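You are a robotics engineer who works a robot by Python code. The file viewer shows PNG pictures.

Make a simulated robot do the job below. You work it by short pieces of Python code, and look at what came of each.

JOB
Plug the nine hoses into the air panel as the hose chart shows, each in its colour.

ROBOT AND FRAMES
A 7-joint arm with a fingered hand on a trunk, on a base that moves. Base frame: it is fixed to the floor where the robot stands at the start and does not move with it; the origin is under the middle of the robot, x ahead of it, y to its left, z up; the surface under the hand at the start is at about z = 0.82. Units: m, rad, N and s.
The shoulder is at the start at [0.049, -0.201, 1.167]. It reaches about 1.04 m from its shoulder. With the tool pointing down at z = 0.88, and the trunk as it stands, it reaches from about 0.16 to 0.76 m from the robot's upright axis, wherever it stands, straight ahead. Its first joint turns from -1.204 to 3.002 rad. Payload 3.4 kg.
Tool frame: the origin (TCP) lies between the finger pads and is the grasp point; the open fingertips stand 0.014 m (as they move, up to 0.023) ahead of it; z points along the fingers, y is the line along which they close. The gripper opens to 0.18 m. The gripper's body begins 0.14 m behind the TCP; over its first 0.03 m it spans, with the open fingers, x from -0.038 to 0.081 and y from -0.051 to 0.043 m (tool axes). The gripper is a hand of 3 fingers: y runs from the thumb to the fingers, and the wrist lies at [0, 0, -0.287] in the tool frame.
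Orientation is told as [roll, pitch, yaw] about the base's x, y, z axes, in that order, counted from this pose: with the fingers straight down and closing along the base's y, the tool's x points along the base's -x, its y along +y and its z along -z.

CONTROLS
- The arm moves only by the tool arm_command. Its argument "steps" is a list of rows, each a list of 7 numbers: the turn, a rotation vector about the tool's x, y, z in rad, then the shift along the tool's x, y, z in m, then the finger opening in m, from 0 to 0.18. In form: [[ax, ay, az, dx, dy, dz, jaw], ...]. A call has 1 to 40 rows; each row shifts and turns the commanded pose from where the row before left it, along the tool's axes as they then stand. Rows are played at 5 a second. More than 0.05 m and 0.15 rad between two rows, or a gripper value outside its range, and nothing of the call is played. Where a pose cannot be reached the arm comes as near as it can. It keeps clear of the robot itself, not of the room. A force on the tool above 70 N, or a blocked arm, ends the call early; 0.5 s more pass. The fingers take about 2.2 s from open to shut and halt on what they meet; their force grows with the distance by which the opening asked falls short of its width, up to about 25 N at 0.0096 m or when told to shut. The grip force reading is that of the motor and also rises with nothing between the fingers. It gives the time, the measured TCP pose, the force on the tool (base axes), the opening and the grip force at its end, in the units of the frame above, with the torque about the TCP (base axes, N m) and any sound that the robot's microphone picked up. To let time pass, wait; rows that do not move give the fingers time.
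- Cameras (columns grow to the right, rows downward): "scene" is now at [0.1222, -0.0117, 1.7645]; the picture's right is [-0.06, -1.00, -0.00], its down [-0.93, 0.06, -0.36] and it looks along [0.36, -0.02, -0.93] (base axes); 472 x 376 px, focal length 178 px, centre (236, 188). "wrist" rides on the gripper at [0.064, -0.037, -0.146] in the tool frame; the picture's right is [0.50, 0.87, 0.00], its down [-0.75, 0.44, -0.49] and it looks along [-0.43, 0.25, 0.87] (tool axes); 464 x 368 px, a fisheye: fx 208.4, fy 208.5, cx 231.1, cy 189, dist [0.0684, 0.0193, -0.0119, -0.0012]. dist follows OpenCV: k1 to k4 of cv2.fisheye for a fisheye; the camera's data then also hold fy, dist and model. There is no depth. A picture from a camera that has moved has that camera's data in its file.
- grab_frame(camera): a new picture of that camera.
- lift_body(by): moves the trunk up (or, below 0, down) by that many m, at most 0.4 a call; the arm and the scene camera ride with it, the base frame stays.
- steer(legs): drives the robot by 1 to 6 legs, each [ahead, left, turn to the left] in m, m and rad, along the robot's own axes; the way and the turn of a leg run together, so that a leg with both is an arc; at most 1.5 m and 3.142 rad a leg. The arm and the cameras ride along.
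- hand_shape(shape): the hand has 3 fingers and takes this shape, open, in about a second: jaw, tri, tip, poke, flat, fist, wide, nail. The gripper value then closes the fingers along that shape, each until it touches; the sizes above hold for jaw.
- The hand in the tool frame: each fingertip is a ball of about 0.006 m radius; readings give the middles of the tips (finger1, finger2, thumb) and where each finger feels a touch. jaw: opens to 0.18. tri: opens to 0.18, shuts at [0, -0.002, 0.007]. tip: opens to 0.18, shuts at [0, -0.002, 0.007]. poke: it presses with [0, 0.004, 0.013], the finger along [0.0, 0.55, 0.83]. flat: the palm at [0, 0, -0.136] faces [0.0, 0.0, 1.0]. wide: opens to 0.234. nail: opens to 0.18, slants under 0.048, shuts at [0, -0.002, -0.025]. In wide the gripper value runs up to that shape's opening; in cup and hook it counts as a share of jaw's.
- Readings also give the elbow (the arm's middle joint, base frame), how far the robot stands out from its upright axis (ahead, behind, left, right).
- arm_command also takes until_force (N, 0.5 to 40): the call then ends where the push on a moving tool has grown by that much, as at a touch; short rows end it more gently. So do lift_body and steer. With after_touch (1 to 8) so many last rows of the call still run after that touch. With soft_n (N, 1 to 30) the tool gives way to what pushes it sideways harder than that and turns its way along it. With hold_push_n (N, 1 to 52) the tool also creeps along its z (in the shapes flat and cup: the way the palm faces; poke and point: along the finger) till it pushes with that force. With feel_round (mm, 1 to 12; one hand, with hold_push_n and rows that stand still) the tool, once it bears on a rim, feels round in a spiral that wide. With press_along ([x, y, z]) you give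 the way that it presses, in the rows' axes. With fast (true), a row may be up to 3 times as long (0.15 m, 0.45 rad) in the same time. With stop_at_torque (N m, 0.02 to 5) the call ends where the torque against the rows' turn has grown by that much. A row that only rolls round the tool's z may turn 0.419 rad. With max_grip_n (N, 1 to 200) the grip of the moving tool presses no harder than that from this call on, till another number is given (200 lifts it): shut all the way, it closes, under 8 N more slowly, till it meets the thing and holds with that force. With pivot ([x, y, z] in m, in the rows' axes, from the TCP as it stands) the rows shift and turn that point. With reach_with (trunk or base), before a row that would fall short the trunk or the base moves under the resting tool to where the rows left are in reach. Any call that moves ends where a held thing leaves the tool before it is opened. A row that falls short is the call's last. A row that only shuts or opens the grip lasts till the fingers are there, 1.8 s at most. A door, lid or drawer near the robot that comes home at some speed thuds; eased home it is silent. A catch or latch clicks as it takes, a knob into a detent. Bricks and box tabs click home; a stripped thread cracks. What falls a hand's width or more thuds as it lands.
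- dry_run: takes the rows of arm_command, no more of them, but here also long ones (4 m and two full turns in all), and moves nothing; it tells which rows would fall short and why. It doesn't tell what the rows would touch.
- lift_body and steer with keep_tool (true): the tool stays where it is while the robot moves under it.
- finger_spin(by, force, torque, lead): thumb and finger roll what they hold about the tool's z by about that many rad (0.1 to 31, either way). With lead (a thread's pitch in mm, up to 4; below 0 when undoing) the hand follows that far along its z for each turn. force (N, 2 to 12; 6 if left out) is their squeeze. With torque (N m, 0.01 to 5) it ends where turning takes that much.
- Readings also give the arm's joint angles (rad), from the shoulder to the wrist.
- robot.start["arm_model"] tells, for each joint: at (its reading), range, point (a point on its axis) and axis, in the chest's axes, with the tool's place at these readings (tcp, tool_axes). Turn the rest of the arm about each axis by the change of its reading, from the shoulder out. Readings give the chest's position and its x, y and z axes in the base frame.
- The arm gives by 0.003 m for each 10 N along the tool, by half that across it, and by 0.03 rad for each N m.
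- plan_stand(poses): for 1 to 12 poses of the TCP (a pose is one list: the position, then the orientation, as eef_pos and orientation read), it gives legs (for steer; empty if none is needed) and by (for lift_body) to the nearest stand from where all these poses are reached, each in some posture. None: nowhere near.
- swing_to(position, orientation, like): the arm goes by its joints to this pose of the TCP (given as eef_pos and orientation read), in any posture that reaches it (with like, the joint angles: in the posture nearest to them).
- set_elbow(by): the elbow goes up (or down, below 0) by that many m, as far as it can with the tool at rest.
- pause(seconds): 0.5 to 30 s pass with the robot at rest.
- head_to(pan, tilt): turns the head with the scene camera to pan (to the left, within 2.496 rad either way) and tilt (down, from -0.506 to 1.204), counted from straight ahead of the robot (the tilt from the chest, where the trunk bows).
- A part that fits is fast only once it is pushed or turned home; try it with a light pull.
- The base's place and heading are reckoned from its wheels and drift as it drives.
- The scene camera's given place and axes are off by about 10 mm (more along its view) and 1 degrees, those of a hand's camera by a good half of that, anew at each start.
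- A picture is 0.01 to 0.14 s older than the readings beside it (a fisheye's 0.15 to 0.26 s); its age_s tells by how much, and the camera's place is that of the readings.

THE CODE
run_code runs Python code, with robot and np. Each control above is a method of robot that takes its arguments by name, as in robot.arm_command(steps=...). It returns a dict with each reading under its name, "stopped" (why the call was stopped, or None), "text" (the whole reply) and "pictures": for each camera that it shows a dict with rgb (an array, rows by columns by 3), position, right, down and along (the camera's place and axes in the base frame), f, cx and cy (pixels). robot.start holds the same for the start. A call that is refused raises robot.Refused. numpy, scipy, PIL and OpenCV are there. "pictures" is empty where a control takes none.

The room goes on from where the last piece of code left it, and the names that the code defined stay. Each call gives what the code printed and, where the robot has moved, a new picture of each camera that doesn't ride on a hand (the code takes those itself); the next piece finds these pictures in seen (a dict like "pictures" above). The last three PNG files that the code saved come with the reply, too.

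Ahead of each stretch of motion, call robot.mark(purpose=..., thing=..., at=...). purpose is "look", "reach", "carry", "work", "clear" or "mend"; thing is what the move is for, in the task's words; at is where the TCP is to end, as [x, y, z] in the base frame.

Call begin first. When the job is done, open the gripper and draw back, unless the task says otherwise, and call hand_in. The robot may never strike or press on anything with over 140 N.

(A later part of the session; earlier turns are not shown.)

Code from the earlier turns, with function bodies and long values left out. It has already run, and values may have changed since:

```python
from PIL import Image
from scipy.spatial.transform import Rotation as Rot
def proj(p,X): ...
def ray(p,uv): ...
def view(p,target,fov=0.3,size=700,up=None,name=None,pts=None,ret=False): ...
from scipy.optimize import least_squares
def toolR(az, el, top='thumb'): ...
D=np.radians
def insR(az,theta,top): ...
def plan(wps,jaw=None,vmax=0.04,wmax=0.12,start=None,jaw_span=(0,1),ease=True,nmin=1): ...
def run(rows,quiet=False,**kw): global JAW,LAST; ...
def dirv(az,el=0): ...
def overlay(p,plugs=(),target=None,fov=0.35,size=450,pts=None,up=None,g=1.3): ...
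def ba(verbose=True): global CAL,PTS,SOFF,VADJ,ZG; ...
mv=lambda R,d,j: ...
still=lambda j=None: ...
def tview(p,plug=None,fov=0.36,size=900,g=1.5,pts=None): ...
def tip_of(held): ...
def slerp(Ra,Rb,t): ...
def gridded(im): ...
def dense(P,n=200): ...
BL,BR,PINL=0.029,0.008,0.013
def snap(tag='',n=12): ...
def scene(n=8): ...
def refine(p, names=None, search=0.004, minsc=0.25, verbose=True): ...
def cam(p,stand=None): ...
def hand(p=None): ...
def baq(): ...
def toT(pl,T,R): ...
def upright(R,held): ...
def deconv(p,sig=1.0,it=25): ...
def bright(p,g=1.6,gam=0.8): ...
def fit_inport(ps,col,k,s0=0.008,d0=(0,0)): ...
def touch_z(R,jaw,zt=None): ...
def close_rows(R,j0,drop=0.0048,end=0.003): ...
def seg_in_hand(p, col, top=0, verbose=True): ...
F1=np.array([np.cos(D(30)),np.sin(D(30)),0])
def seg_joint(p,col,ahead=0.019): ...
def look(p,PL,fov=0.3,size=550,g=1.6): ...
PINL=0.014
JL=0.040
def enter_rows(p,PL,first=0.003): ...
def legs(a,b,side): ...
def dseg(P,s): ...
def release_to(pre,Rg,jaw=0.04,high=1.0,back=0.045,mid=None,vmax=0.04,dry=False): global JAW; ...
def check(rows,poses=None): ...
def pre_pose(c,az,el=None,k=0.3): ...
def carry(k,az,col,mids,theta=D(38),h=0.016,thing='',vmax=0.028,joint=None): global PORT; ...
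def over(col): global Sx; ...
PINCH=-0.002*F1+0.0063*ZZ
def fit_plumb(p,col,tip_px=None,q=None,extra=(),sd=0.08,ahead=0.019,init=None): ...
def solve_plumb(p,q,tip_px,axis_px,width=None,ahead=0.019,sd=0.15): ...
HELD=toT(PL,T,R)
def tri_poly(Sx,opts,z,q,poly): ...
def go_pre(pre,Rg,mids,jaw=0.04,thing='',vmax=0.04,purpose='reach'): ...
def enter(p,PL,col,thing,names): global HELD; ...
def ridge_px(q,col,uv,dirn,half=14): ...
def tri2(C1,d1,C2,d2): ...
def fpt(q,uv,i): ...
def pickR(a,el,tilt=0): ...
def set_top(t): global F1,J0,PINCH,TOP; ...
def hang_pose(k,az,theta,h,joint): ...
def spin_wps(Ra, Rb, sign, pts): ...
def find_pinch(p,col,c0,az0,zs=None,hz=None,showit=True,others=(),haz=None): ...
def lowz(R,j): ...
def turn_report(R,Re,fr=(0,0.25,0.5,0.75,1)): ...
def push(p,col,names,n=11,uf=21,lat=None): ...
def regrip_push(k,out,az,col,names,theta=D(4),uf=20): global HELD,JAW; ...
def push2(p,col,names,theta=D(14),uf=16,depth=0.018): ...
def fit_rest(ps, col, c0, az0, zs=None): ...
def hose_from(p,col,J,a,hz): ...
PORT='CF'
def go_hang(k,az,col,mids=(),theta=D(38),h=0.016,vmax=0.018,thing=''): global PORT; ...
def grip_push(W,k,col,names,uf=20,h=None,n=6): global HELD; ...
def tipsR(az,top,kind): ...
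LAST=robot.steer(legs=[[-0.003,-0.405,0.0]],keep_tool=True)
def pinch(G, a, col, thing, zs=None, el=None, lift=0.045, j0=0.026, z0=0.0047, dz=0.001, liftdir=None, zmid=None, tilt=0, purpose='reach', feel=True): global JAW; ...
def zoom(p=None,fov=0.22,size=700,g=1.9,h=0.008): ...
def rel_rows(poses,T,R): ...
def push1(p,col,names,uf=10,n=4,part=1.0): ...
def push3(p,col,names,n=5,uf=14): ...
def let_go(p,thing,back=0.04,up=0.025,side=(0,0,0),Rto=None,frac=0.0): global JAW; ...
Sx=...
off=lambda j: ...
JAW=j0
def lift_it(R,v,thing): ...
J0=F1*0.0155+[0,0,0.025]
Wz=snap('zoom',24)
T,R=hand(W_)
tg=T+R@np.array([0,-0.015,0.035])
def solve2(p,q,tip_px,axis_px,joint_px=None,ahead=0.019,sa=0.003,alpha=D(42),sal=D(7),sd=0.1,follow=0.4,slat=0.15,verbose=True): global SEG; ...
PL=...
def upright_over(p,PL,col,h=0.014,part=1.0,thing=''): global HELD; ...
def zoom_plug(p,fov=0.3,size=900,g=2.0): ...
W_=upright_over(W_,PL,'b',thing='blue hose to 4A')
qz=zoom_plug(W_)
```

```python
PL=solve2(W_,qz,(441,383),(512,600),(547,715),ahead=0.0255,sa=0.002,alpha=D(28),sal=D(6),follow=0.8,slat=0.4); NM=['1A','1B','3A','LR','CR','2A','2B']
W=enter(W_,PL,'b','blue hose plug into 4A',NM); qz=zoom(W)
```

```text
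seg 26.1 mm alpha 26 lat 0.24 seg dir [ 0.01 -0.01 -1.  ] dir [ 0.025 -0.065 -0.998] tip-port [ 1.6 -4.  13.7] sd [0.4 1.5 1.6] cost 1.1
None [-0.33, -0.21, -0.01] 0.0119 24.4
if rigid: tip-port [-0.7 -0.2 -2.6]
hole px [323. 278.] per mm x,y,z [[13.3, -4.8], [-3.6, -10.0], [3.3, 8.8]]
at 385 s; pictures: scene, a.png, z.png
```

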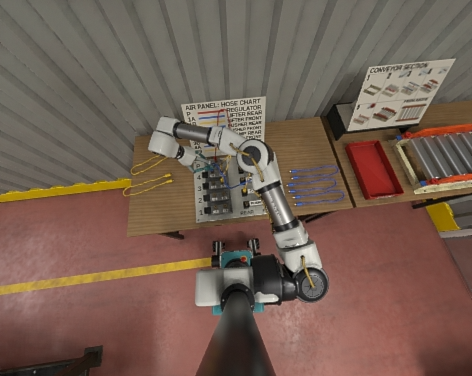

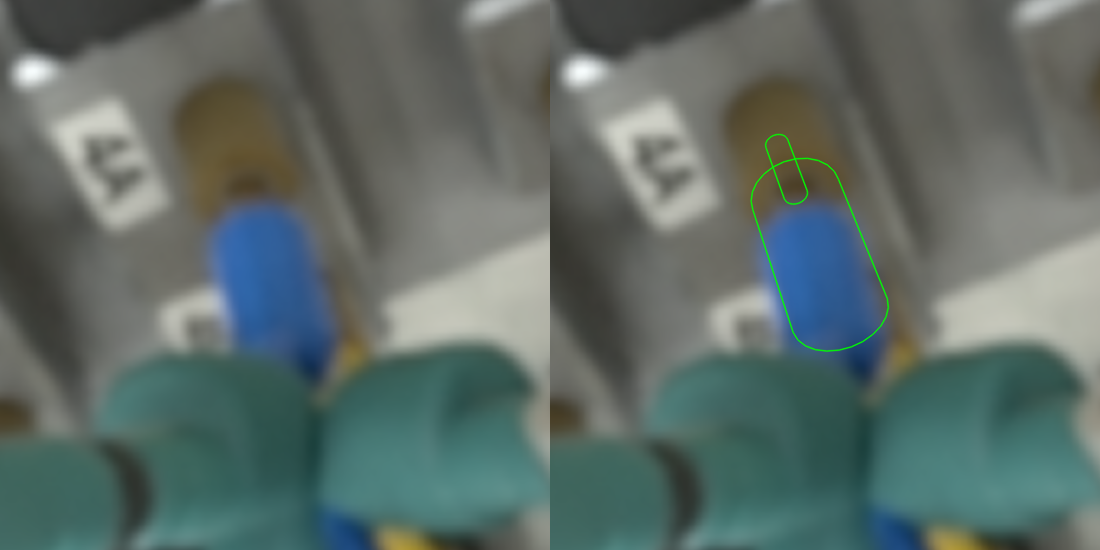

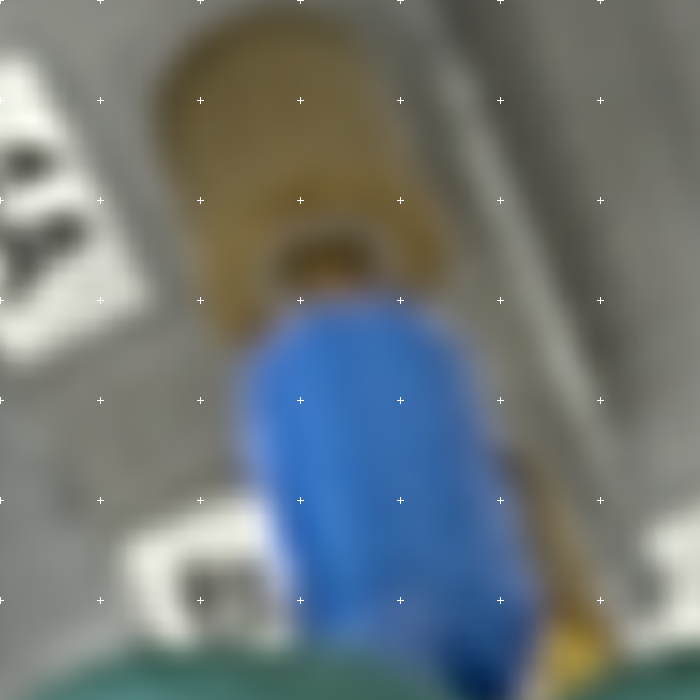

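```python
W=push1(W,'b',NM,n=5)
```

```text
lean 3.0 [-1.9  2.7 63.5]
8 every row is in reach
stopped in row 10: the force on the tool changed by as much as was asked; the commanded pose now lies on the row's line, as far along as the tool got [0.62, -0.16, 9.3] [-0.3, 0.1, 3.4] 0.0116 24.8 HEARD None
if rigid: tip-port [ -0.4  -0.8 -11.4]
pinch-port [ 0.2 -0.5 54.8] [[0.0035, 0.0037, 0.004], [-0.007, -0.0006, 0.005], [-0.0003, -0.0062, 0.0035]]
at 388 s; pictures: scene, a.png
```

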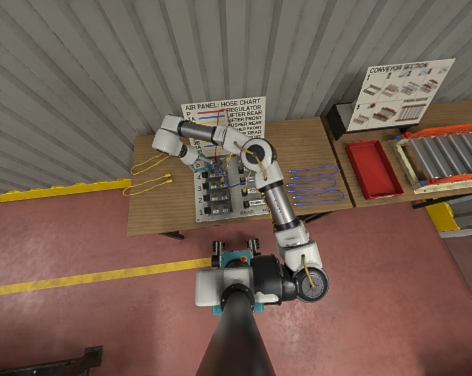

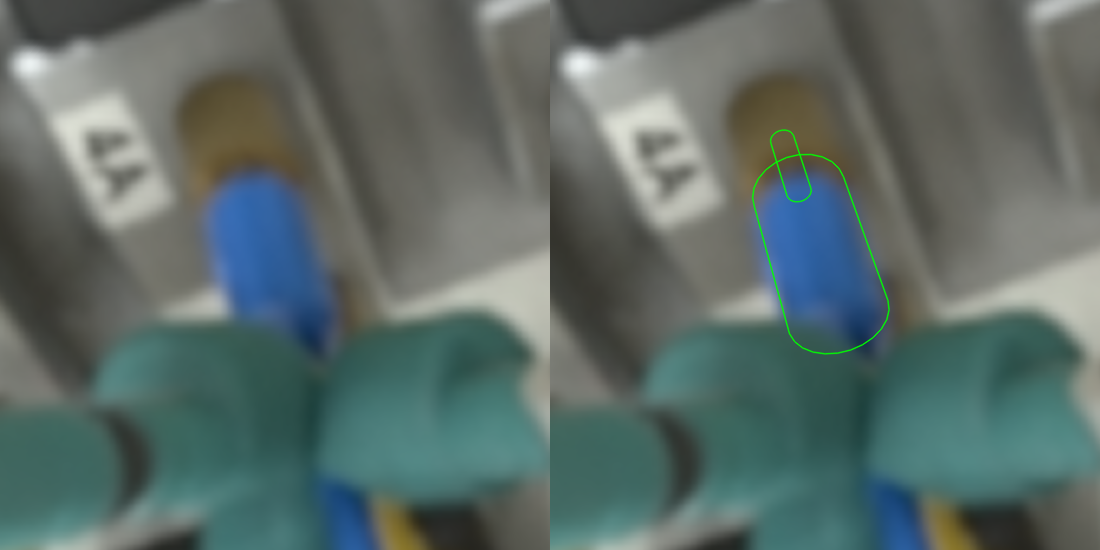

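```python
W=push3(W,'b',NM,n=7,uf=20)
```

```text
None [0.12, 0.49, 16.93] [0.6, 0.4, 17.1] 0.0121 25.4 HEARD snap
if rigid: tip-port [  0.2  -0.6 -19.3]
pinch-port [ 0.7 -0.4 46.8] [[0.0043, 0.004, 0.004], [-0.0073, 0.0001, 0.005], [0.0002, -0.0052, 0.0025]]
at 390 s; pictures: scene, a.png
```

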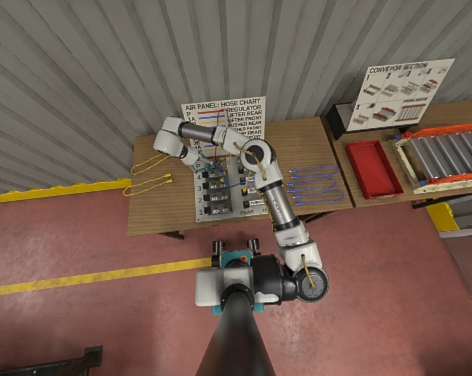

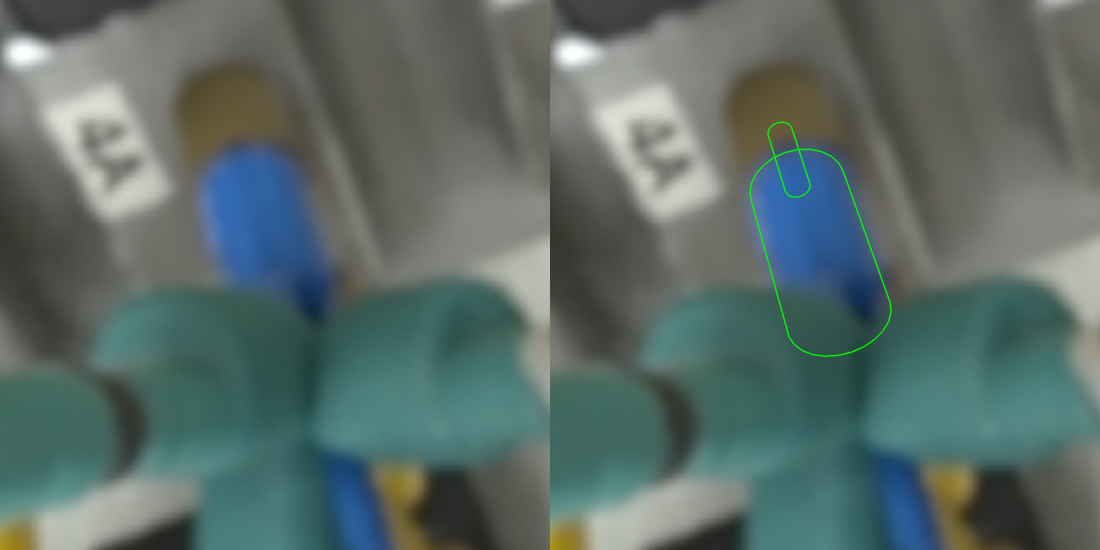

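```python
Sx=scene(); print(LAST['joint angles'])
Image.fromarray(np.hstack([view(bright(cam(W),1.4),[0.55,0.02,1.0],1.5,700,up=[0,0,1]),view(bright(cam(Sx),1.3),[0.56,0.03,0.95],0.45,700,up=[1,0,0])])).save('s.png')
```

```text
[1.974, -0.216, -1.972, 1.016, -1.361, 1.728, -1.211]
at 390 s; pictures: s.png
```

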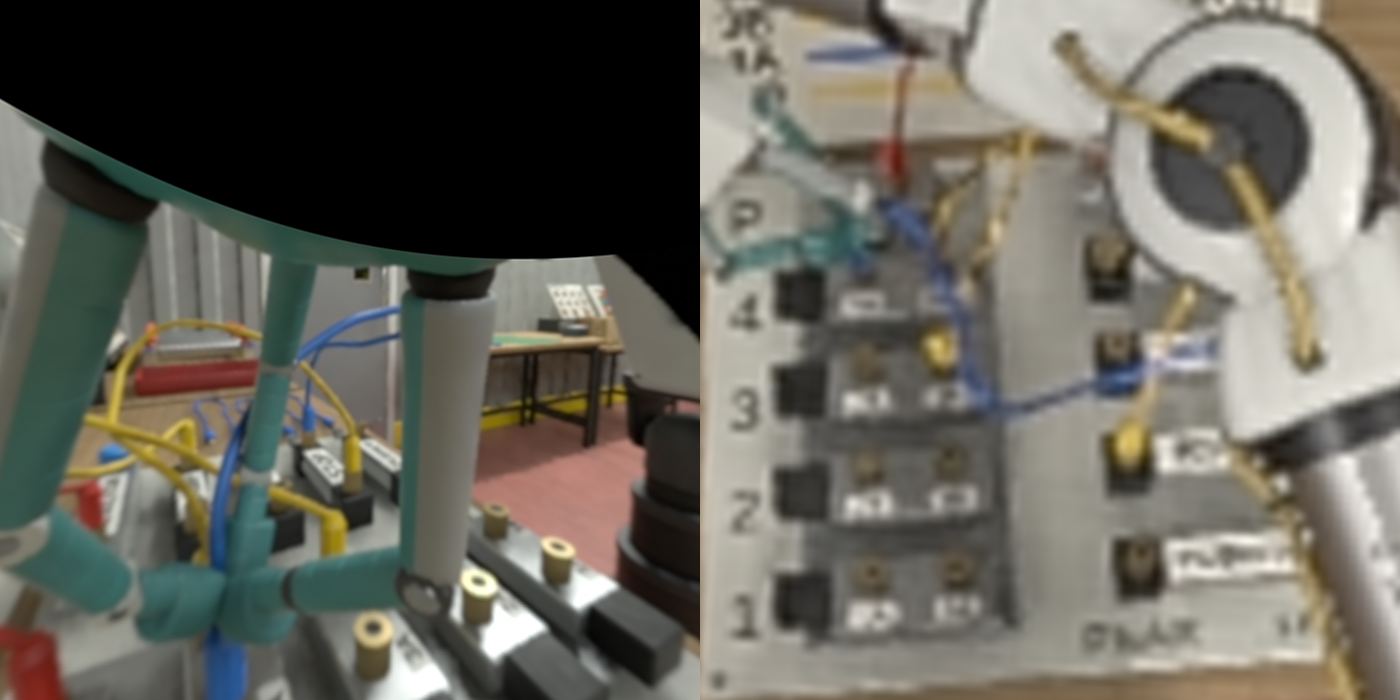

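```python
T,R=hand(W); Jw=PTS['4A']+[0,0,0.026]; off=T-(T+R@PINCH)
u=lambda lean,az,L: Jw+L*np.array([np.sin(lean)*np.cos(az),np.sin(lean)*np.sin(az),np.cos(lean)])+off
r1=[mv(R,[0,0,0.005],0.014),still(0.014)]; JAW=0.014
wps=[(u(D(3),D(-80),0.045),R),(u(D(18),D(-35),0.068),R),(u(D(42),D(-28),0.08),R)]
rows,poses=plan(wps,start=(T,R),vmax=0.011,wmax=0.1)
if check(r1+rows):
    robot.mark(purpose='work',thing='blue hose at 4A, leaned clear of the ports',at=[float(v) for v in wps[-1][0]]); run(r1+rows+[still()]*4,quiet=True); print(LAST['stopped'],LAST['mean force'],LAST['eef_pos'],LAST['gripper_width'],LAST['grasp_force'],LAST.get('heard'))
    W=snap('lean',8); Sx=scene()
    Image.fromarray(np.hstack([view(bright(cam(W),1.4),[0.62,0.02,1.0],1.6,700,up=[0,0,1]),view(bright(cam(Sx),1.3),[0.6,0.03,0.95],0.5,700,up=[1,0,0])])).save('s.png')
```

```text
12 every row is in reach
None [-0.1, 0.33, 0.24] [0.7008, 0.1231, 0.9687] 0.0141 0.0 None
at 395 s; pictures: scene, s.png
```

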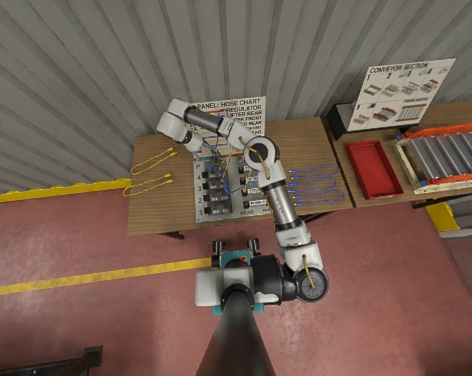

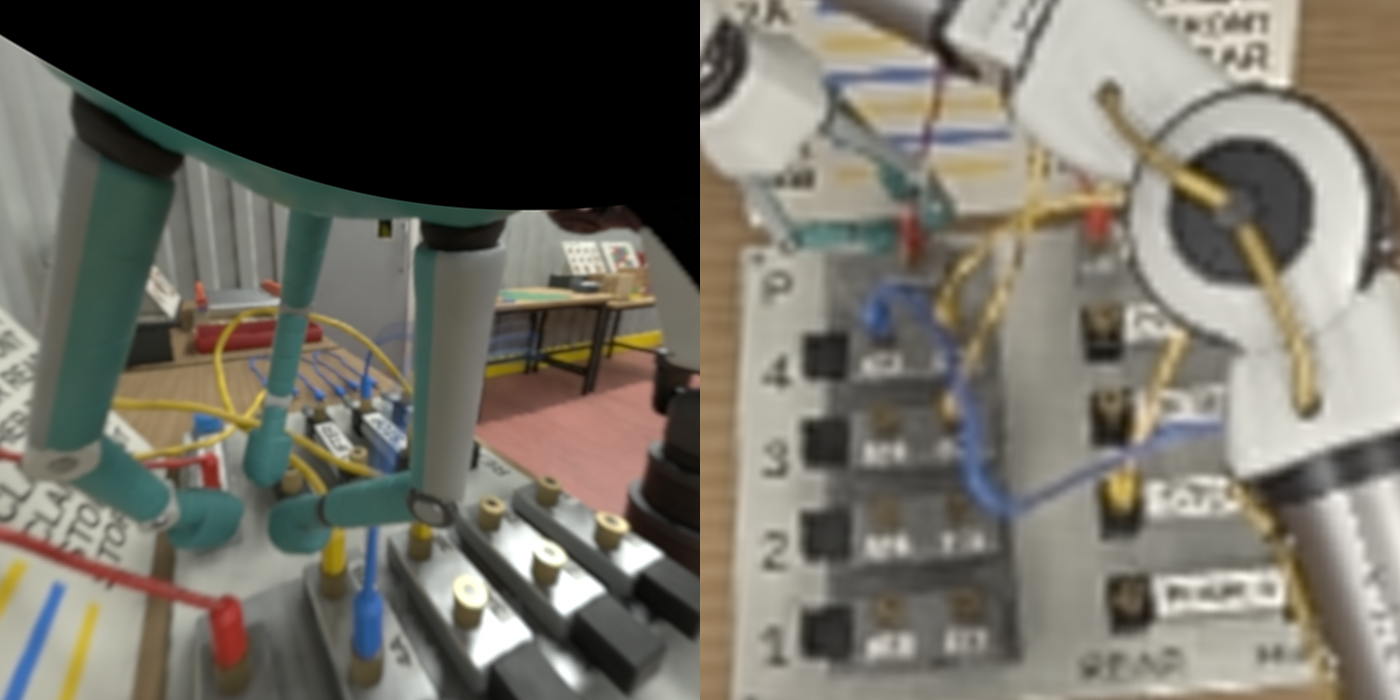

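```python
W=snap('lean2',10); refine(W); Sx=scene()
qa_=view(bright(cam(W),1.4),[0.55,0.02,0.98],1.3,700,up=[0,0,1],ret=True); qs_=view(bright(cam(Sx),1.3),[0.56,0.03,0.95],0.5,700,up=[1,0,0],ret=True)
Image.fromarray(np.hstack([gridded(qa_['rgb']),gridded(qs_['rgb'])])).save('s.png')
```

```text
ports ['1A', '1B', '2B', 'LR'] adj [-0.1  0.5  0.5 -0.6 -0.1 -1.1] rms px 0.16
at 395 s; pictures: s.png
```

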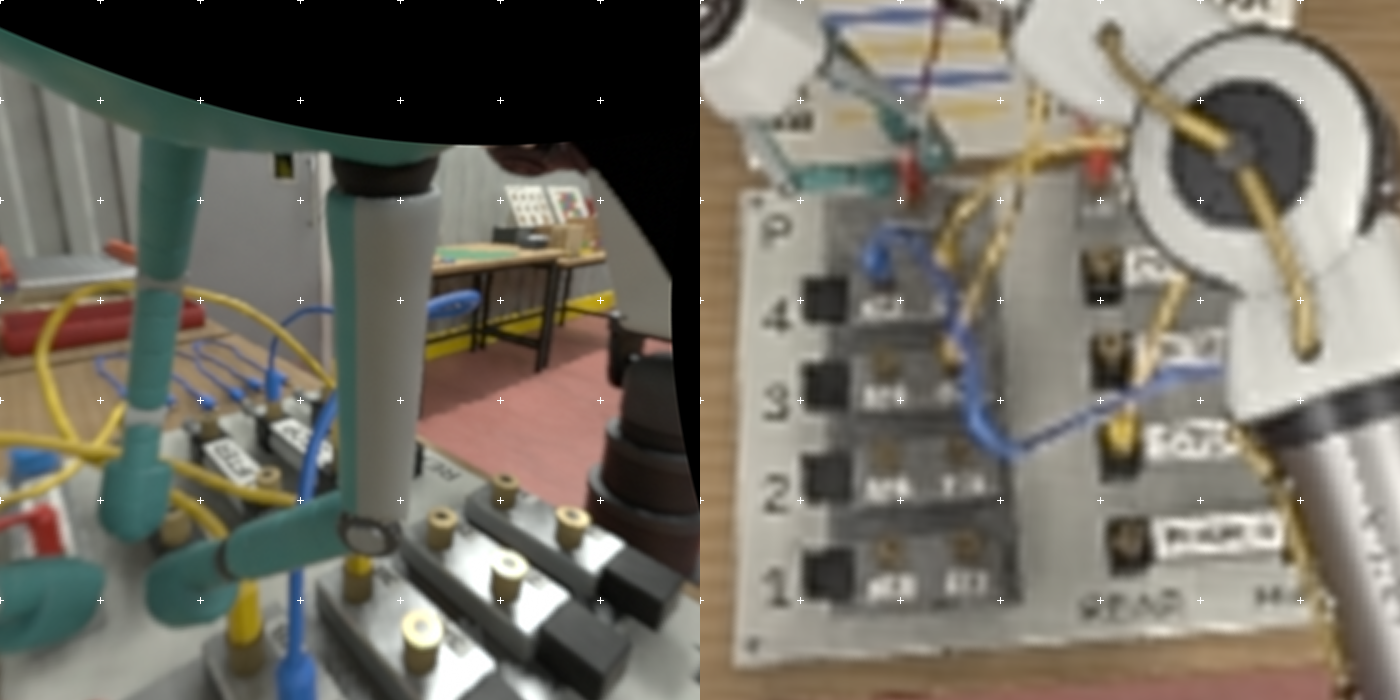

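```python
def tri_px(qa,ua,qb,ub): 
    P1,P2=tri2(np.array(qa['position']),ray(qa,ua),np.array(qb['position']),ray(qb,ub)); return (P1+P2)/2,np.linalg.norm(P1-P2)
print(tri_px(qa_,(477,300),qs_,(306,454)))
def tri_line(qs,us,qw,poly,zr=(0.9,1.15)):
    C=np.array(qs['position']); d=ray(qs,us); zs=np.linspace(*zr,251); X=C+d*((zs-C[2])/d[2])[:,None]
    poly=np.array(poly,float); pp=np.vstack([np.linspace(poly[i],poly[i+1],25) for i in range(len(poly)-1)])
    uv=np.array([proj(qw,x) for x in X]); e=np.min(np.linalg.norm(uv[:,None]-pp[None],axis=2),axis=1); i=e.argmin(); return X[i].round(3),e[i].round(1)
sfleg=[(272,370),(275,340),(290,318),(315,310),(345,312),(400,308),(440,303),(477,295)]
for us in [(340,440),(380,418),(420,398),(470,378),(515,370)]: print(us,tri_line(qs_,us,qa_,sfleg))
aleg=[(296,650),(299,560),(305,480),(322,425),(345,385),(390,340),(435,315),(477,305)]
for us in [(205,231),(235,262),(258,320),(270,390),(283,435)]: print(us,tri_line(qs_,us,qa_,aleg))
```

```text
(array([0.47045757, 0.0556357 , 1.01005942]), np.float64(0.003730476374615832))
(340, 440) (array([0.479, 0.037, 1.008]), np.float64(0.4))
(380, 418) (array([0.495, 0.014, 1.001]), np.float64(0.1))
(420, 398) (array([ 0.51 , -0.011,  0.996]), np.float64(0.7))
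(470, 378) (array([ 0.525, -0.042,  0.991]), np.float64(0.7))
(515, 370) (array([ 0.533, -0.07 ,  0.985]), np.float64(0.4))
(205, 231) (array([0.614, 0.121, 1.008]), np.float64(0.5))
(235, 262) (array([0.595, 0.102, 1.004]), np.float64(0.2))
(258, 320) (array([0.552, 0.087, 1.012]), np.float64(0.5))
(270, 390) (array([0.507, 0.078, 1.014]), np.float64(0.9))
(283, 435) (array([0.481, 0.071, 1.009]), np.float64(9.8))
at 395 s; pictures: none, as the robot has not moved
```

```python
T,R=hand(W); Rh=toolR(D(145),D(86),'thumb'); Ph=np.array([0.490,0.0105,0.988])-np.r_[Rh[:2,2]*0.0,0]
wps=[(T+[-0.005,0.008,0.06],slerp(R,Rh,0.12)),(np.array([0.60,0.08,1.065]),slerp(R,Rh,0.55)),(np.array([0.505,0.018,1.055]),slerp(R,Rh,0.95)),(Ph+[0,0,0.03],Rh),(Ph,Rh)]
rows,poses=plan(wps,start=(T,R),vmax=0.035,wmax=0.12)
for i,r in enumerate(rows): r[6]=0.014 if i<3 else 0.04
Re_=toolR(D(105),D(84),'thumb')
r2,p2=plan([(np.array([0.525,0.0,1.045]),slerp(Rh,Re_,0.3)),(np.array([0.60,-0.025,1.072]),slerp(Rh,Re_,0.7)),(np.array([0.695,-0.052,1.05]),Re_)],start=(Ph,Rh),vmax=0.03,wmax=0.12)
if check(rows+r2,poses+p2):
    robot.mark(purpose='reach',thing='blue hose 4A to STOP FRONT, to lean it clear of the ports',at=[float(v) for v in Ph]); run(rows+[still(0.04)]*2,quiet=True); print(LAST['stopped'],LAST['mean force'],LAST['eef_pos'],LAST['joint angles'])
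    W=snap('hook',8); Image.fromarray(tview(W,None,fov=1.3,size=650,g=1.3)['rgb']).save('s.png')
```

```text
24 every row is in reach | model: end [ 2.05  0.58 -1.77  1.32 -1.17  1.61 -1.11] err 0.0000
None [0.13, 0.07, -0.17] [0.4909, 0.0111, 0.9868] [2.014, 0.595, -1.698, 1.977, -1.22, 1.501, -1.178]
at 398 s; pictures: scene, s.png
```

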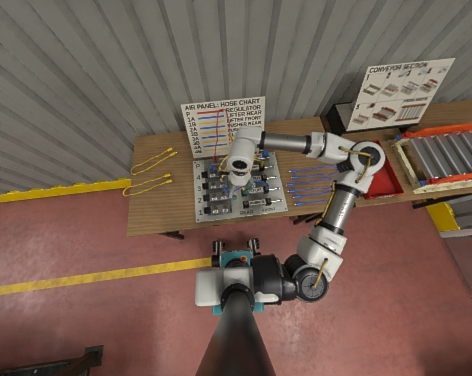

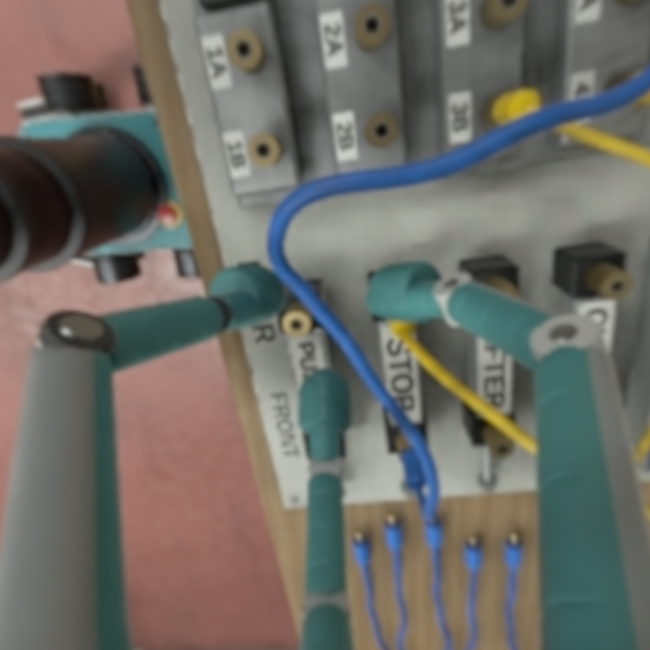

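```python
JAW=0.006
for r in r2: r[6]=0.006
robot.mark(purpose='work',thing='blue hose 4A to STOP FRONT, leaned clear of the ports',at=[0.695,-0.052,1.05])
run([still(0.006)]+r2+[still(0.006)]*2,quiet=True); print(LAST['stopped'],LAST['mean force'],LAST['eef_pos'],LAST['gripper_width'],LAST['grasp_force'])
W=snap('flip',8); Sx=scene()
Image.fromarray(np.hstack([tview(W,None,fov=1.7,size=650,g=1.3)['rgb'],view(bright(cam(Sx),1.3),[0.62,0.0,0.95],0.55,650,up=[1,0,0])])).save('s.png')
```

```text
None [-0.4, 0.14, -0.19] [0.6944, -0.0528, 1.0498] 0.0055 0.0
at 402 s; pictures: scene, s.png
```

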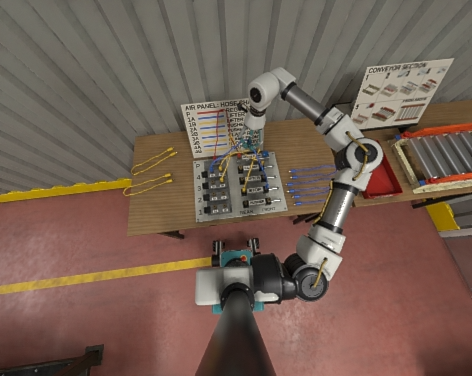

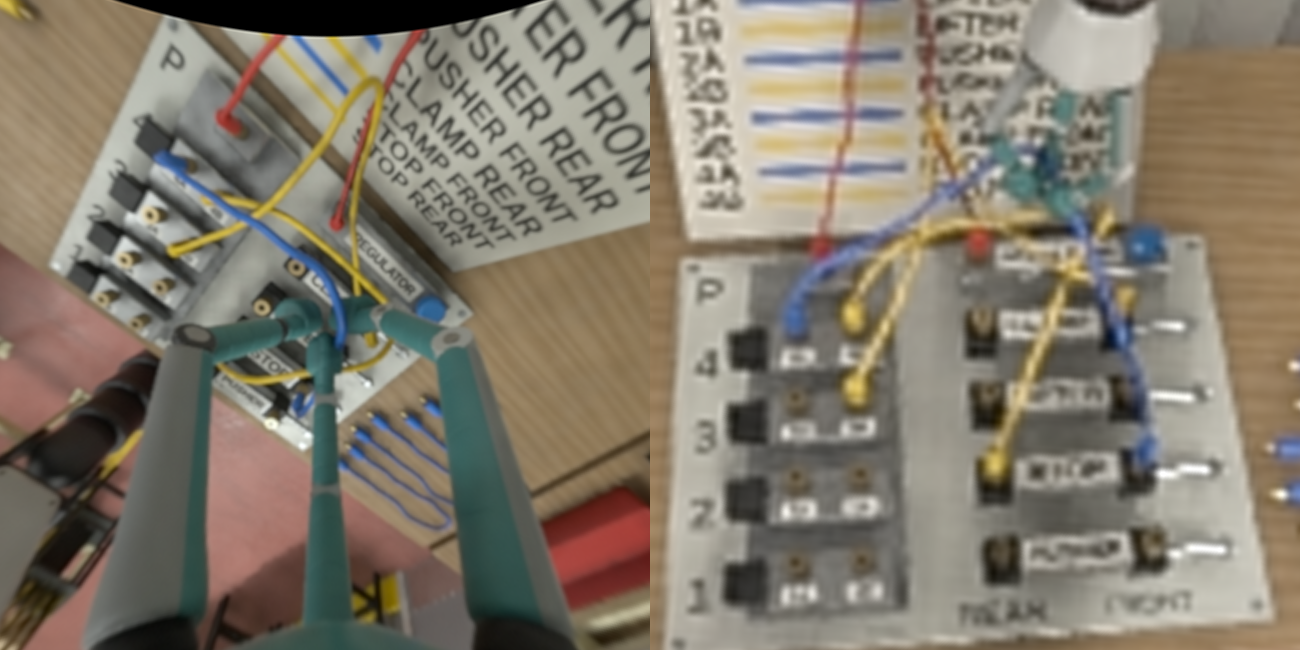

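```python
T,R=hand(W); set_top('thumb')
c1=np.array([0.614,-0.32,0.8277]); az1=D(94)
pre,Rg=pre_pose(c1-dirv(az1)*0.018,az1,k=0.25); print(pre)
r1=[mv(R,[0.004,0,0.0],0.024),mv(R,[0.003,0,0.008],0.04)]; JAW=0.04; T1=T+[0.007,0,0.008]
wps=[(T1+[0,-0.01,0.04],slerp(R,Rg,0.05)),(np.array([0.68,-0.17,1.095]),slerp(R,Rg,0.4)),(np.array([0.645,-0.31,1.0]),slerp(R,Rg,0.85)),(pre+[0,0,0.022],slerp(R,Rg,0.98)),(pre,Rg)]
rows,poses=plan(wps,start=(T1,R),vmax=0.04,wmax=0.13)
if check(r1+rows):
    robot.mark(purpose='clear',thing='blue hose 4A to STOP FRONT',at=[float(v) for v in wps[0][0]]); run(r1+rows[:3],quiet=True)
    robot.mark(purpose='reach',thing='blue hose for CLAMP REAR',at=[float(v) for v in pre]); run(rows[3:]+[still()]*3,quiet=True); print(LAST['stopped'],LAST['eef_pos'],LAST['joint angles'],LAST.get('heard'))
    W=snap('pre',12); Sx=scene()
    Image.fromarray(np.hstack([view(bright(cam(Sx),1.3),[0.62,-0.03,0.93],0.6,650,up=[1,0,0]),view(bright(cam(W),1.3),[0.63,-0.05,0.95],1.2,650,up=[0,0,1])])).save('s.png')
    G,a=find_pinch(W,'b',c1,az1)
```

```text
[ 0.6330387  -0.36361348  0.87379404]
16 every row is in reach
None [0.6317, -0.3626, 0.8725] [1.628, 1.269, -1.808, 1.192, -0.831, 1.459, -1.854] None
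plug [ 0.6106 -0.3261  0.8277] az 92 hose az 94 pinch [ 0.6119 -0.3571  0.8262] cost 8.3
at 408 s; pictures: scene, s.png, a.png
```

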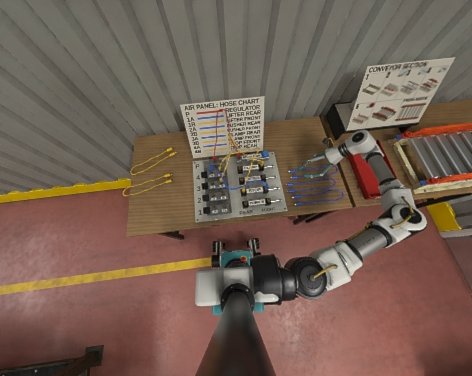

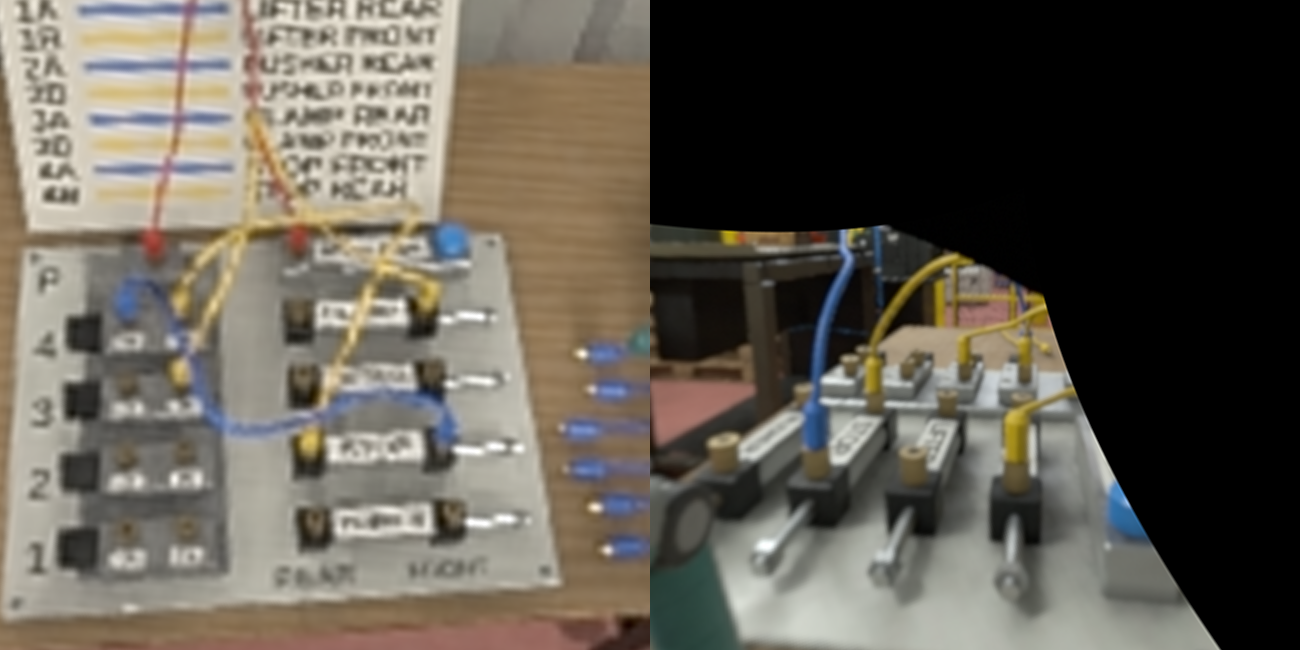

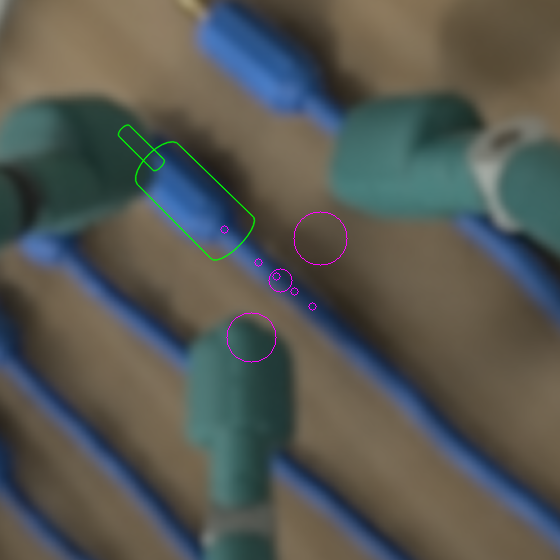

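```python
G=np.array(G)+0.001*np.array([np.cos(a),np.sin(a),0])
ok=pinch(G,a,'b','blue hose for CLAMP REAR')
print(ok)
W=snap()
print(hand())
tview(W)
```

```text
9 every row is in reach
None touch [0.45, 0.15, 1.87] z 0.8384 0.8369
None w 0.0131 grip 24.8 F [-0.1, -0.6, 2.1] [[0.0059, 0.0019, 0.0045], [-0.0061, 0.0016, 0.0045], [-0.0001, -0.0043, 0.0027]] 412.6
None w 0.0128 grip 24.4 [[0.0059, 0.0019, 0.0045], [-0.0061, 0.0016, 0.0045], [-0.0009, -0.0024, 0.0018]] [1.607, 1.328, -1.765, 1.281, -0.85, 1.45, -1.82]
True
(array([ 0.61076355, -0.35615853,  0.87892886]), array([[ 0.99769967,  0.05398721, -0.04099694],
       [ 0.06777624, -0.78261513,  0.61880526],
       [ 0.00132274, -0.62016042, -0.7844739 ]]))
at 415 s; pictures: scene, a.png
```

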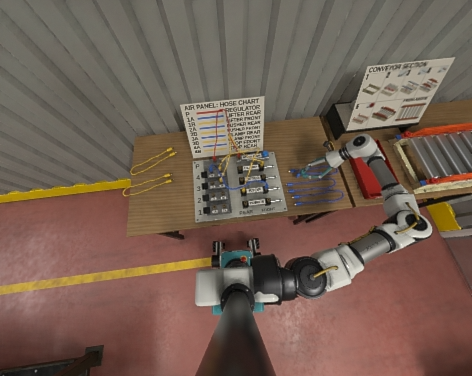

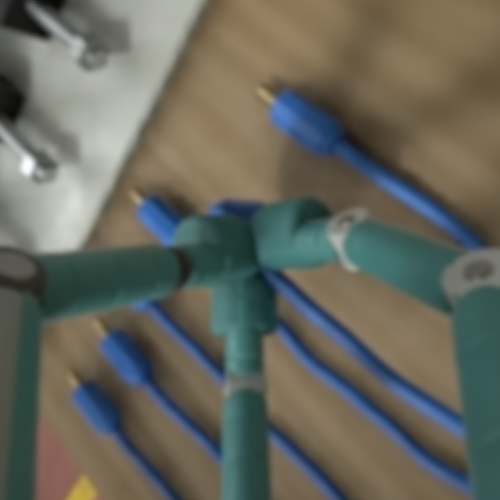

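```python
J0=F1*0.0155+np.array([0,0,0.025])
print({k:np.round(v,4).tolist() for k,v in PTS.items()})
p0,R0=hand()
Re=insR(np.radians(-25),np.radians(43),'thumb')
print(Re)
turn_report(R0,Re)
import dis
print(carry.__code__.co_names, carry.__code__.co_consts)
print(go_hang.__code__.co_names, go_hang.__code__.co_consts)
S=scene()
im=view(S,[0.6,-0.08,0.93],fov=0.6,size=900,name='b.png')
```

```text
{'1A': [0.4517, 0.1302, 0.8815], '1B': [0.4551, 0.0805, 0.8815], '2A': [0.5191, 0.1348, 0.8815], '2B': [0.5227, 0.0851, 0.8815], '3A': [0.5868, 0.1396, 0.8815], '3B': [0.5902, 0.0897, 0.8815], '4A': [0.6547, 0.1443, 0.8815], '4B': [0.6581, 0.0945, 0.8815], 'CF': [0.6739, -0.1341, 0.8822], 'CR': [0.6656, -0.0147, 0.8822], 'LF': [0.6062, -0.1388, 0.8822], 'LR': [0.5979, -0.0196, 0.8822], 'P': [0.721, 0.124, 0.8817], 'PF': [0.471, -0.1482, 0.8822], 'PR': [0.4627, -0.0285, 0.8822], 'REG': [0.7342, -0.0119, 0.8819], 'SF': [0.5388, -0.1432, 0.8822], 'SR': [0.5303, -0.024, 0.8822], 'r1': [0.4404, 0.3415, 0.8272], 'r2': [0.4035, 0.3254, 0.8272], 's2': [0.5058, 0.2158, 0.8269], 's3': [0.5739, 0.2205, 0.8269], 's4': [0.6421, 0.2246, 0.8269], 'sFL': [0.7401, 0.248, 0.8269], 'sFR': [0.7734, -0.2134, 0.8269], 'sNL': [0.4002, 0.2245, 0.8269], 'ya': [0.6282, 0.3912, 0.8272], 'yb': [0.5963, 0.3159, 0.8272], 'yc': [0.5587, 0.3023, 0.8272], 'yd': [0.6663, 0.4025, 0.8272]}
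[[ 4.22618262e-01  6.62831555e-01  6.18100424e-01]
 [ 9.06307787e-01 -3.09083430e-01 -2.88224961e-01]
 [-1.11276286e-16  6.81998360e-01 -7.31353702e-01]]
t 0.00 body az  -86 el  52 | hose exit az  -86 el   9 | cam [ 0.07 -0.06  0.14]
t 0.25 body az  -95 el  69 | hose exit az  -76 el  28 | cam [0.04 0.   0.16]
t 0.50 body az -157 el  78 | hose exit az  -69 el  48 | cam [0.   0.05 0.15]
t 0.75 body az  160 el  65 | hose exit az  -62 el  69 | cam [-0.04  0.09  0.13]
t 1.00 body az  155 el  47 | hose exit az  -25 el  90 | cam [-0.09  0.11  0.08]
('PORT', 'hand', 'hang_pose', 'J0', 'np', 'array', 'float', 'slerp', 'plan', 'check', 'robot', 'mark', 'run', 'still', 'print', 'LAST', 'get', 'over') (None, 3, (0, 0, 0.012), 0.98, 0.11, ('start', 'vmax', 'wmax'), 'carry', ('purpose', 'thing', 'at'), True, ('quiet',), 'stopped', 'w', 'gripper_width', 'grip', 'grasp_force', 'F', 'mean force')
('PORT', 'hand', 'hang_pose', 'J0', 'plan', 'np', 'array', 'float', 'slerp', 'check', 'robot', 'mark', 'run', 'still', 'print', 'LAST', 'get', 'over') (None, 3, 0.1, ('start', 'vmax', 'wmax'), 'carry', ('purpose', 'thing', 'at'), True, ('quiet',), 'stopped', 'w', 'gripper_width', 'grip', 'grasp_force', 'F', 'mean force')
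at 415 s; pictures: b.png
```

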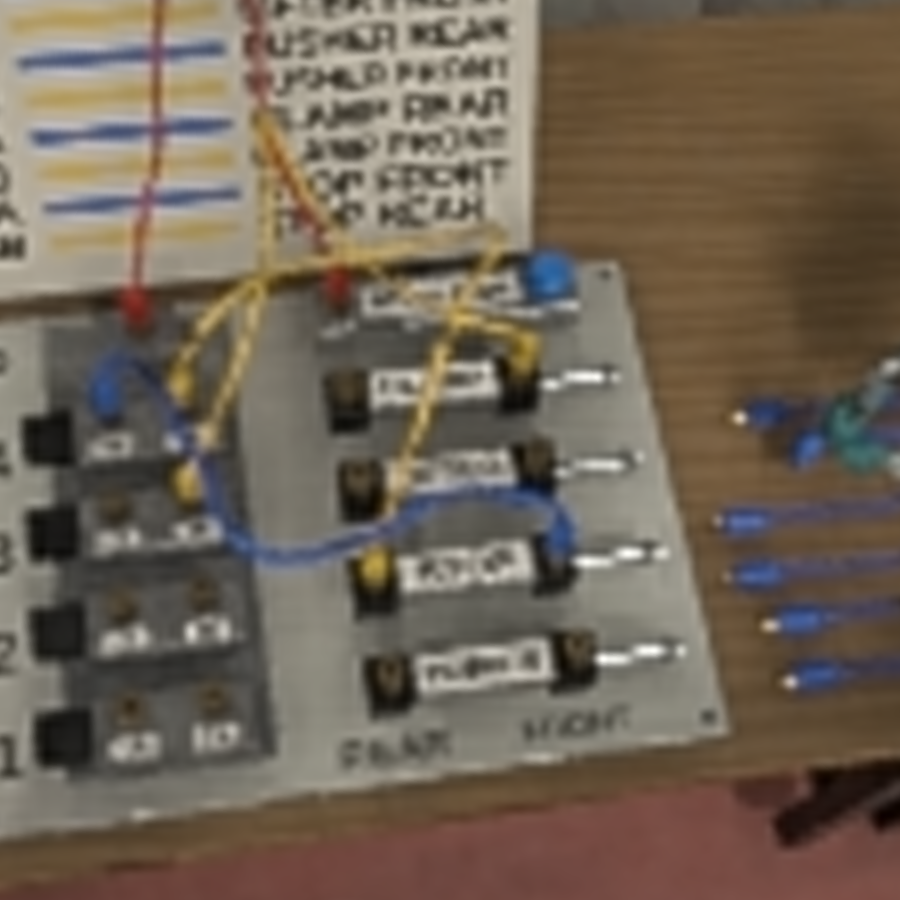

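```python
W_=carry('CR',np.radians(-25),'b',[(0.615,-0.335,0.965,0.14),(0.622,-0.245,1.075,0.5),(0.635,-0.115,1.105,0.85),(0.645,-0.03,1.06,1.0)],theta=np.radians(43),thing='blue hose to CLAMP REAR')
HELD=None
qz=zoom_plug(W_)
```

```text
24 every row is in reach | model: end [ 2.14  0.31 -1.95  1.96 -1.9   1.54 -1.07] err 0.0000
None w 0.0127 grip 25.1 F [0.32, 0.33, -0.53]
ports ['LR'] adj [-2.8 -4.1 -0.  -1.1  1.  -0.4] rms px 0.11
hole [446. 934.] expected ball [417. 522.] joint [557. 216.]
at 420 s; pictures: scene, s.png, z.png
```

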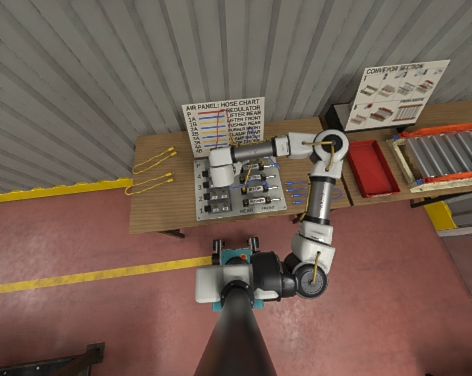

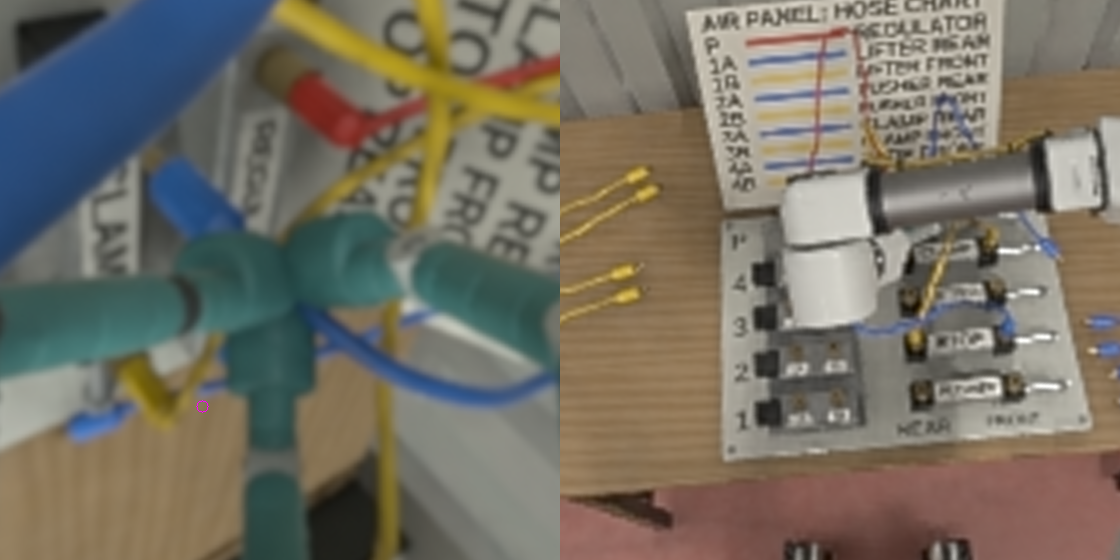

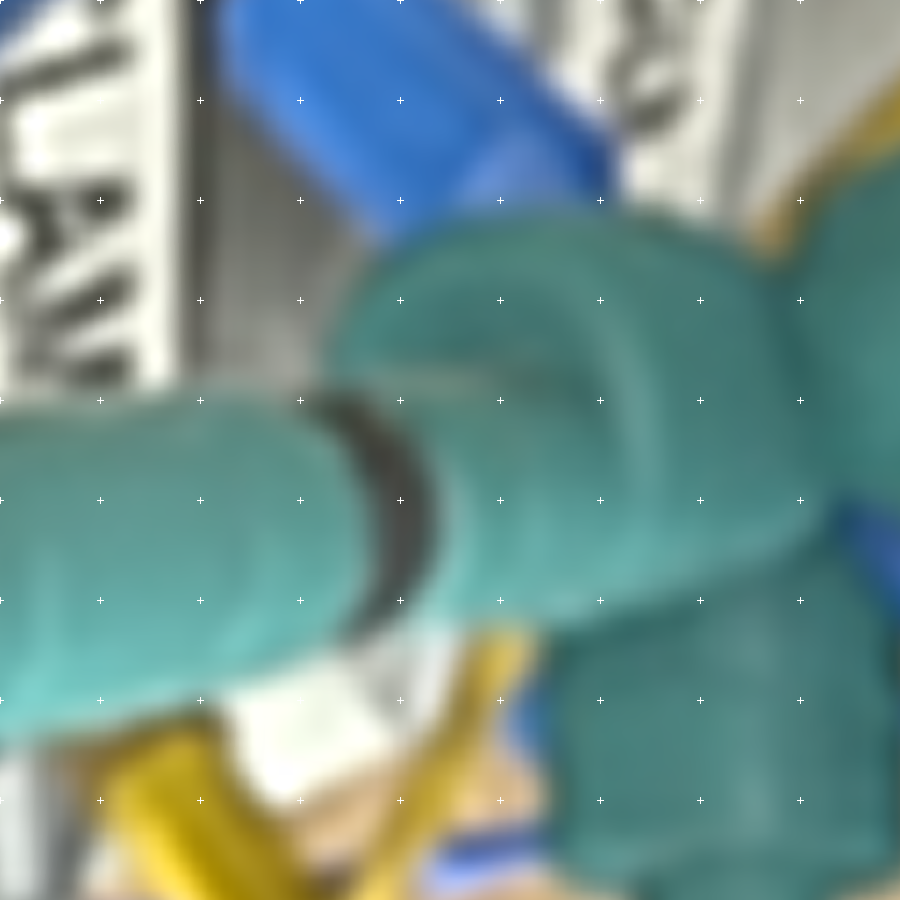

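```python
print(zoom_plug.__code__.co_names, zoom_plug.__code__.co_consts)
print(PORT, hand())
p,R=hand()
from PIL import Image
Image.fromarray(W_['rgb'].astype(np.uint8)).resize((928,736),Image.LANCZOS).save('w.png')
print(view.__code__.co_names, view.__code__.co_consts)
view(W_,PTS['CR']+np.array([0,0,0.015]),fov=0.5,size=900,name='b.png',pts=[PTS['CR'],p+R@J0,p+R@J0-np.array([0,0,0.038])])
```

```text
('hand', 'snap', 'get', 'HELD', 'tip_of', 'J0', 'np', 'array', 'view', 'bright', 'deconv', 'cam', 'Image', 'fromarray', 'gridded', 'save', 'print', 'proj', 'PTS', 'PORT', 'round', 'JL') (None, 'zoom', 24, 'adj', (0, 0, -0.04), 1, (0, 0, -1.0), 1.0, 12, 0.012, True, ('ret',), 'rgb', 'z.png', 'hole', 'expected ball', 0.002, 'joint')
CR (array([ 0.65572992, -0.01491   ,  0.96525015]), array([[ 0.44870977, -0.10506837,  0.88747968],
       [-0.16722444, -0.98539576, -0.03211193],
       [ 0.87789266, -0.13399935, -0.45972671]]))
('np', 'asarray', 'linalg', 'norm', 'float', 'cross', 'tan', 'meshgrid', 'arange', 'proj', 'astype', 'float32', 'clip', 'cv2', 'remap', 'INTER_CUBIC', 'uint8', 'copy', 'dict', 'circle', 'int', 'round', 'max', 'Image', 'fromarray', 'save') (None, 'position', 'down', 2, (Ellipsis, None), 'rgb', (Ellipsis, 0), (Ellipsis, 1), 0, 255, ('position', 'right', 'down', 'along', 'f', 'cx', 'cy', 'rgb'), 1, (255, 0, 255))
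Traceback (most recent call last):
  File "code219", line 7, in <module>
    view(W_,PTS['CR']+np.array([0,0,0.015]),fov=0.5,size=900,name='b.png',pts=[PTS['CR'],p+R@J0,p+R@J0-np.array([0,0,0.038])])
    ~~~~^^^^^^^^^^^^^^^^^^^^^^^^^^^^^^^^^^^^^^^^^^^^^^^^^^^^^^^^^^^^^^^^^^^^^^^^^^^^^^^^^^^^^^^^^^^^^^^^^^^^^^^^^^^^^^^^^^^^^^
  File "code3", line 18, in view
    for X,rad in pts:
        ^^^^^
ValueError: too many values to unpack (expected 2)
at 420 s; pictures: w.png
```

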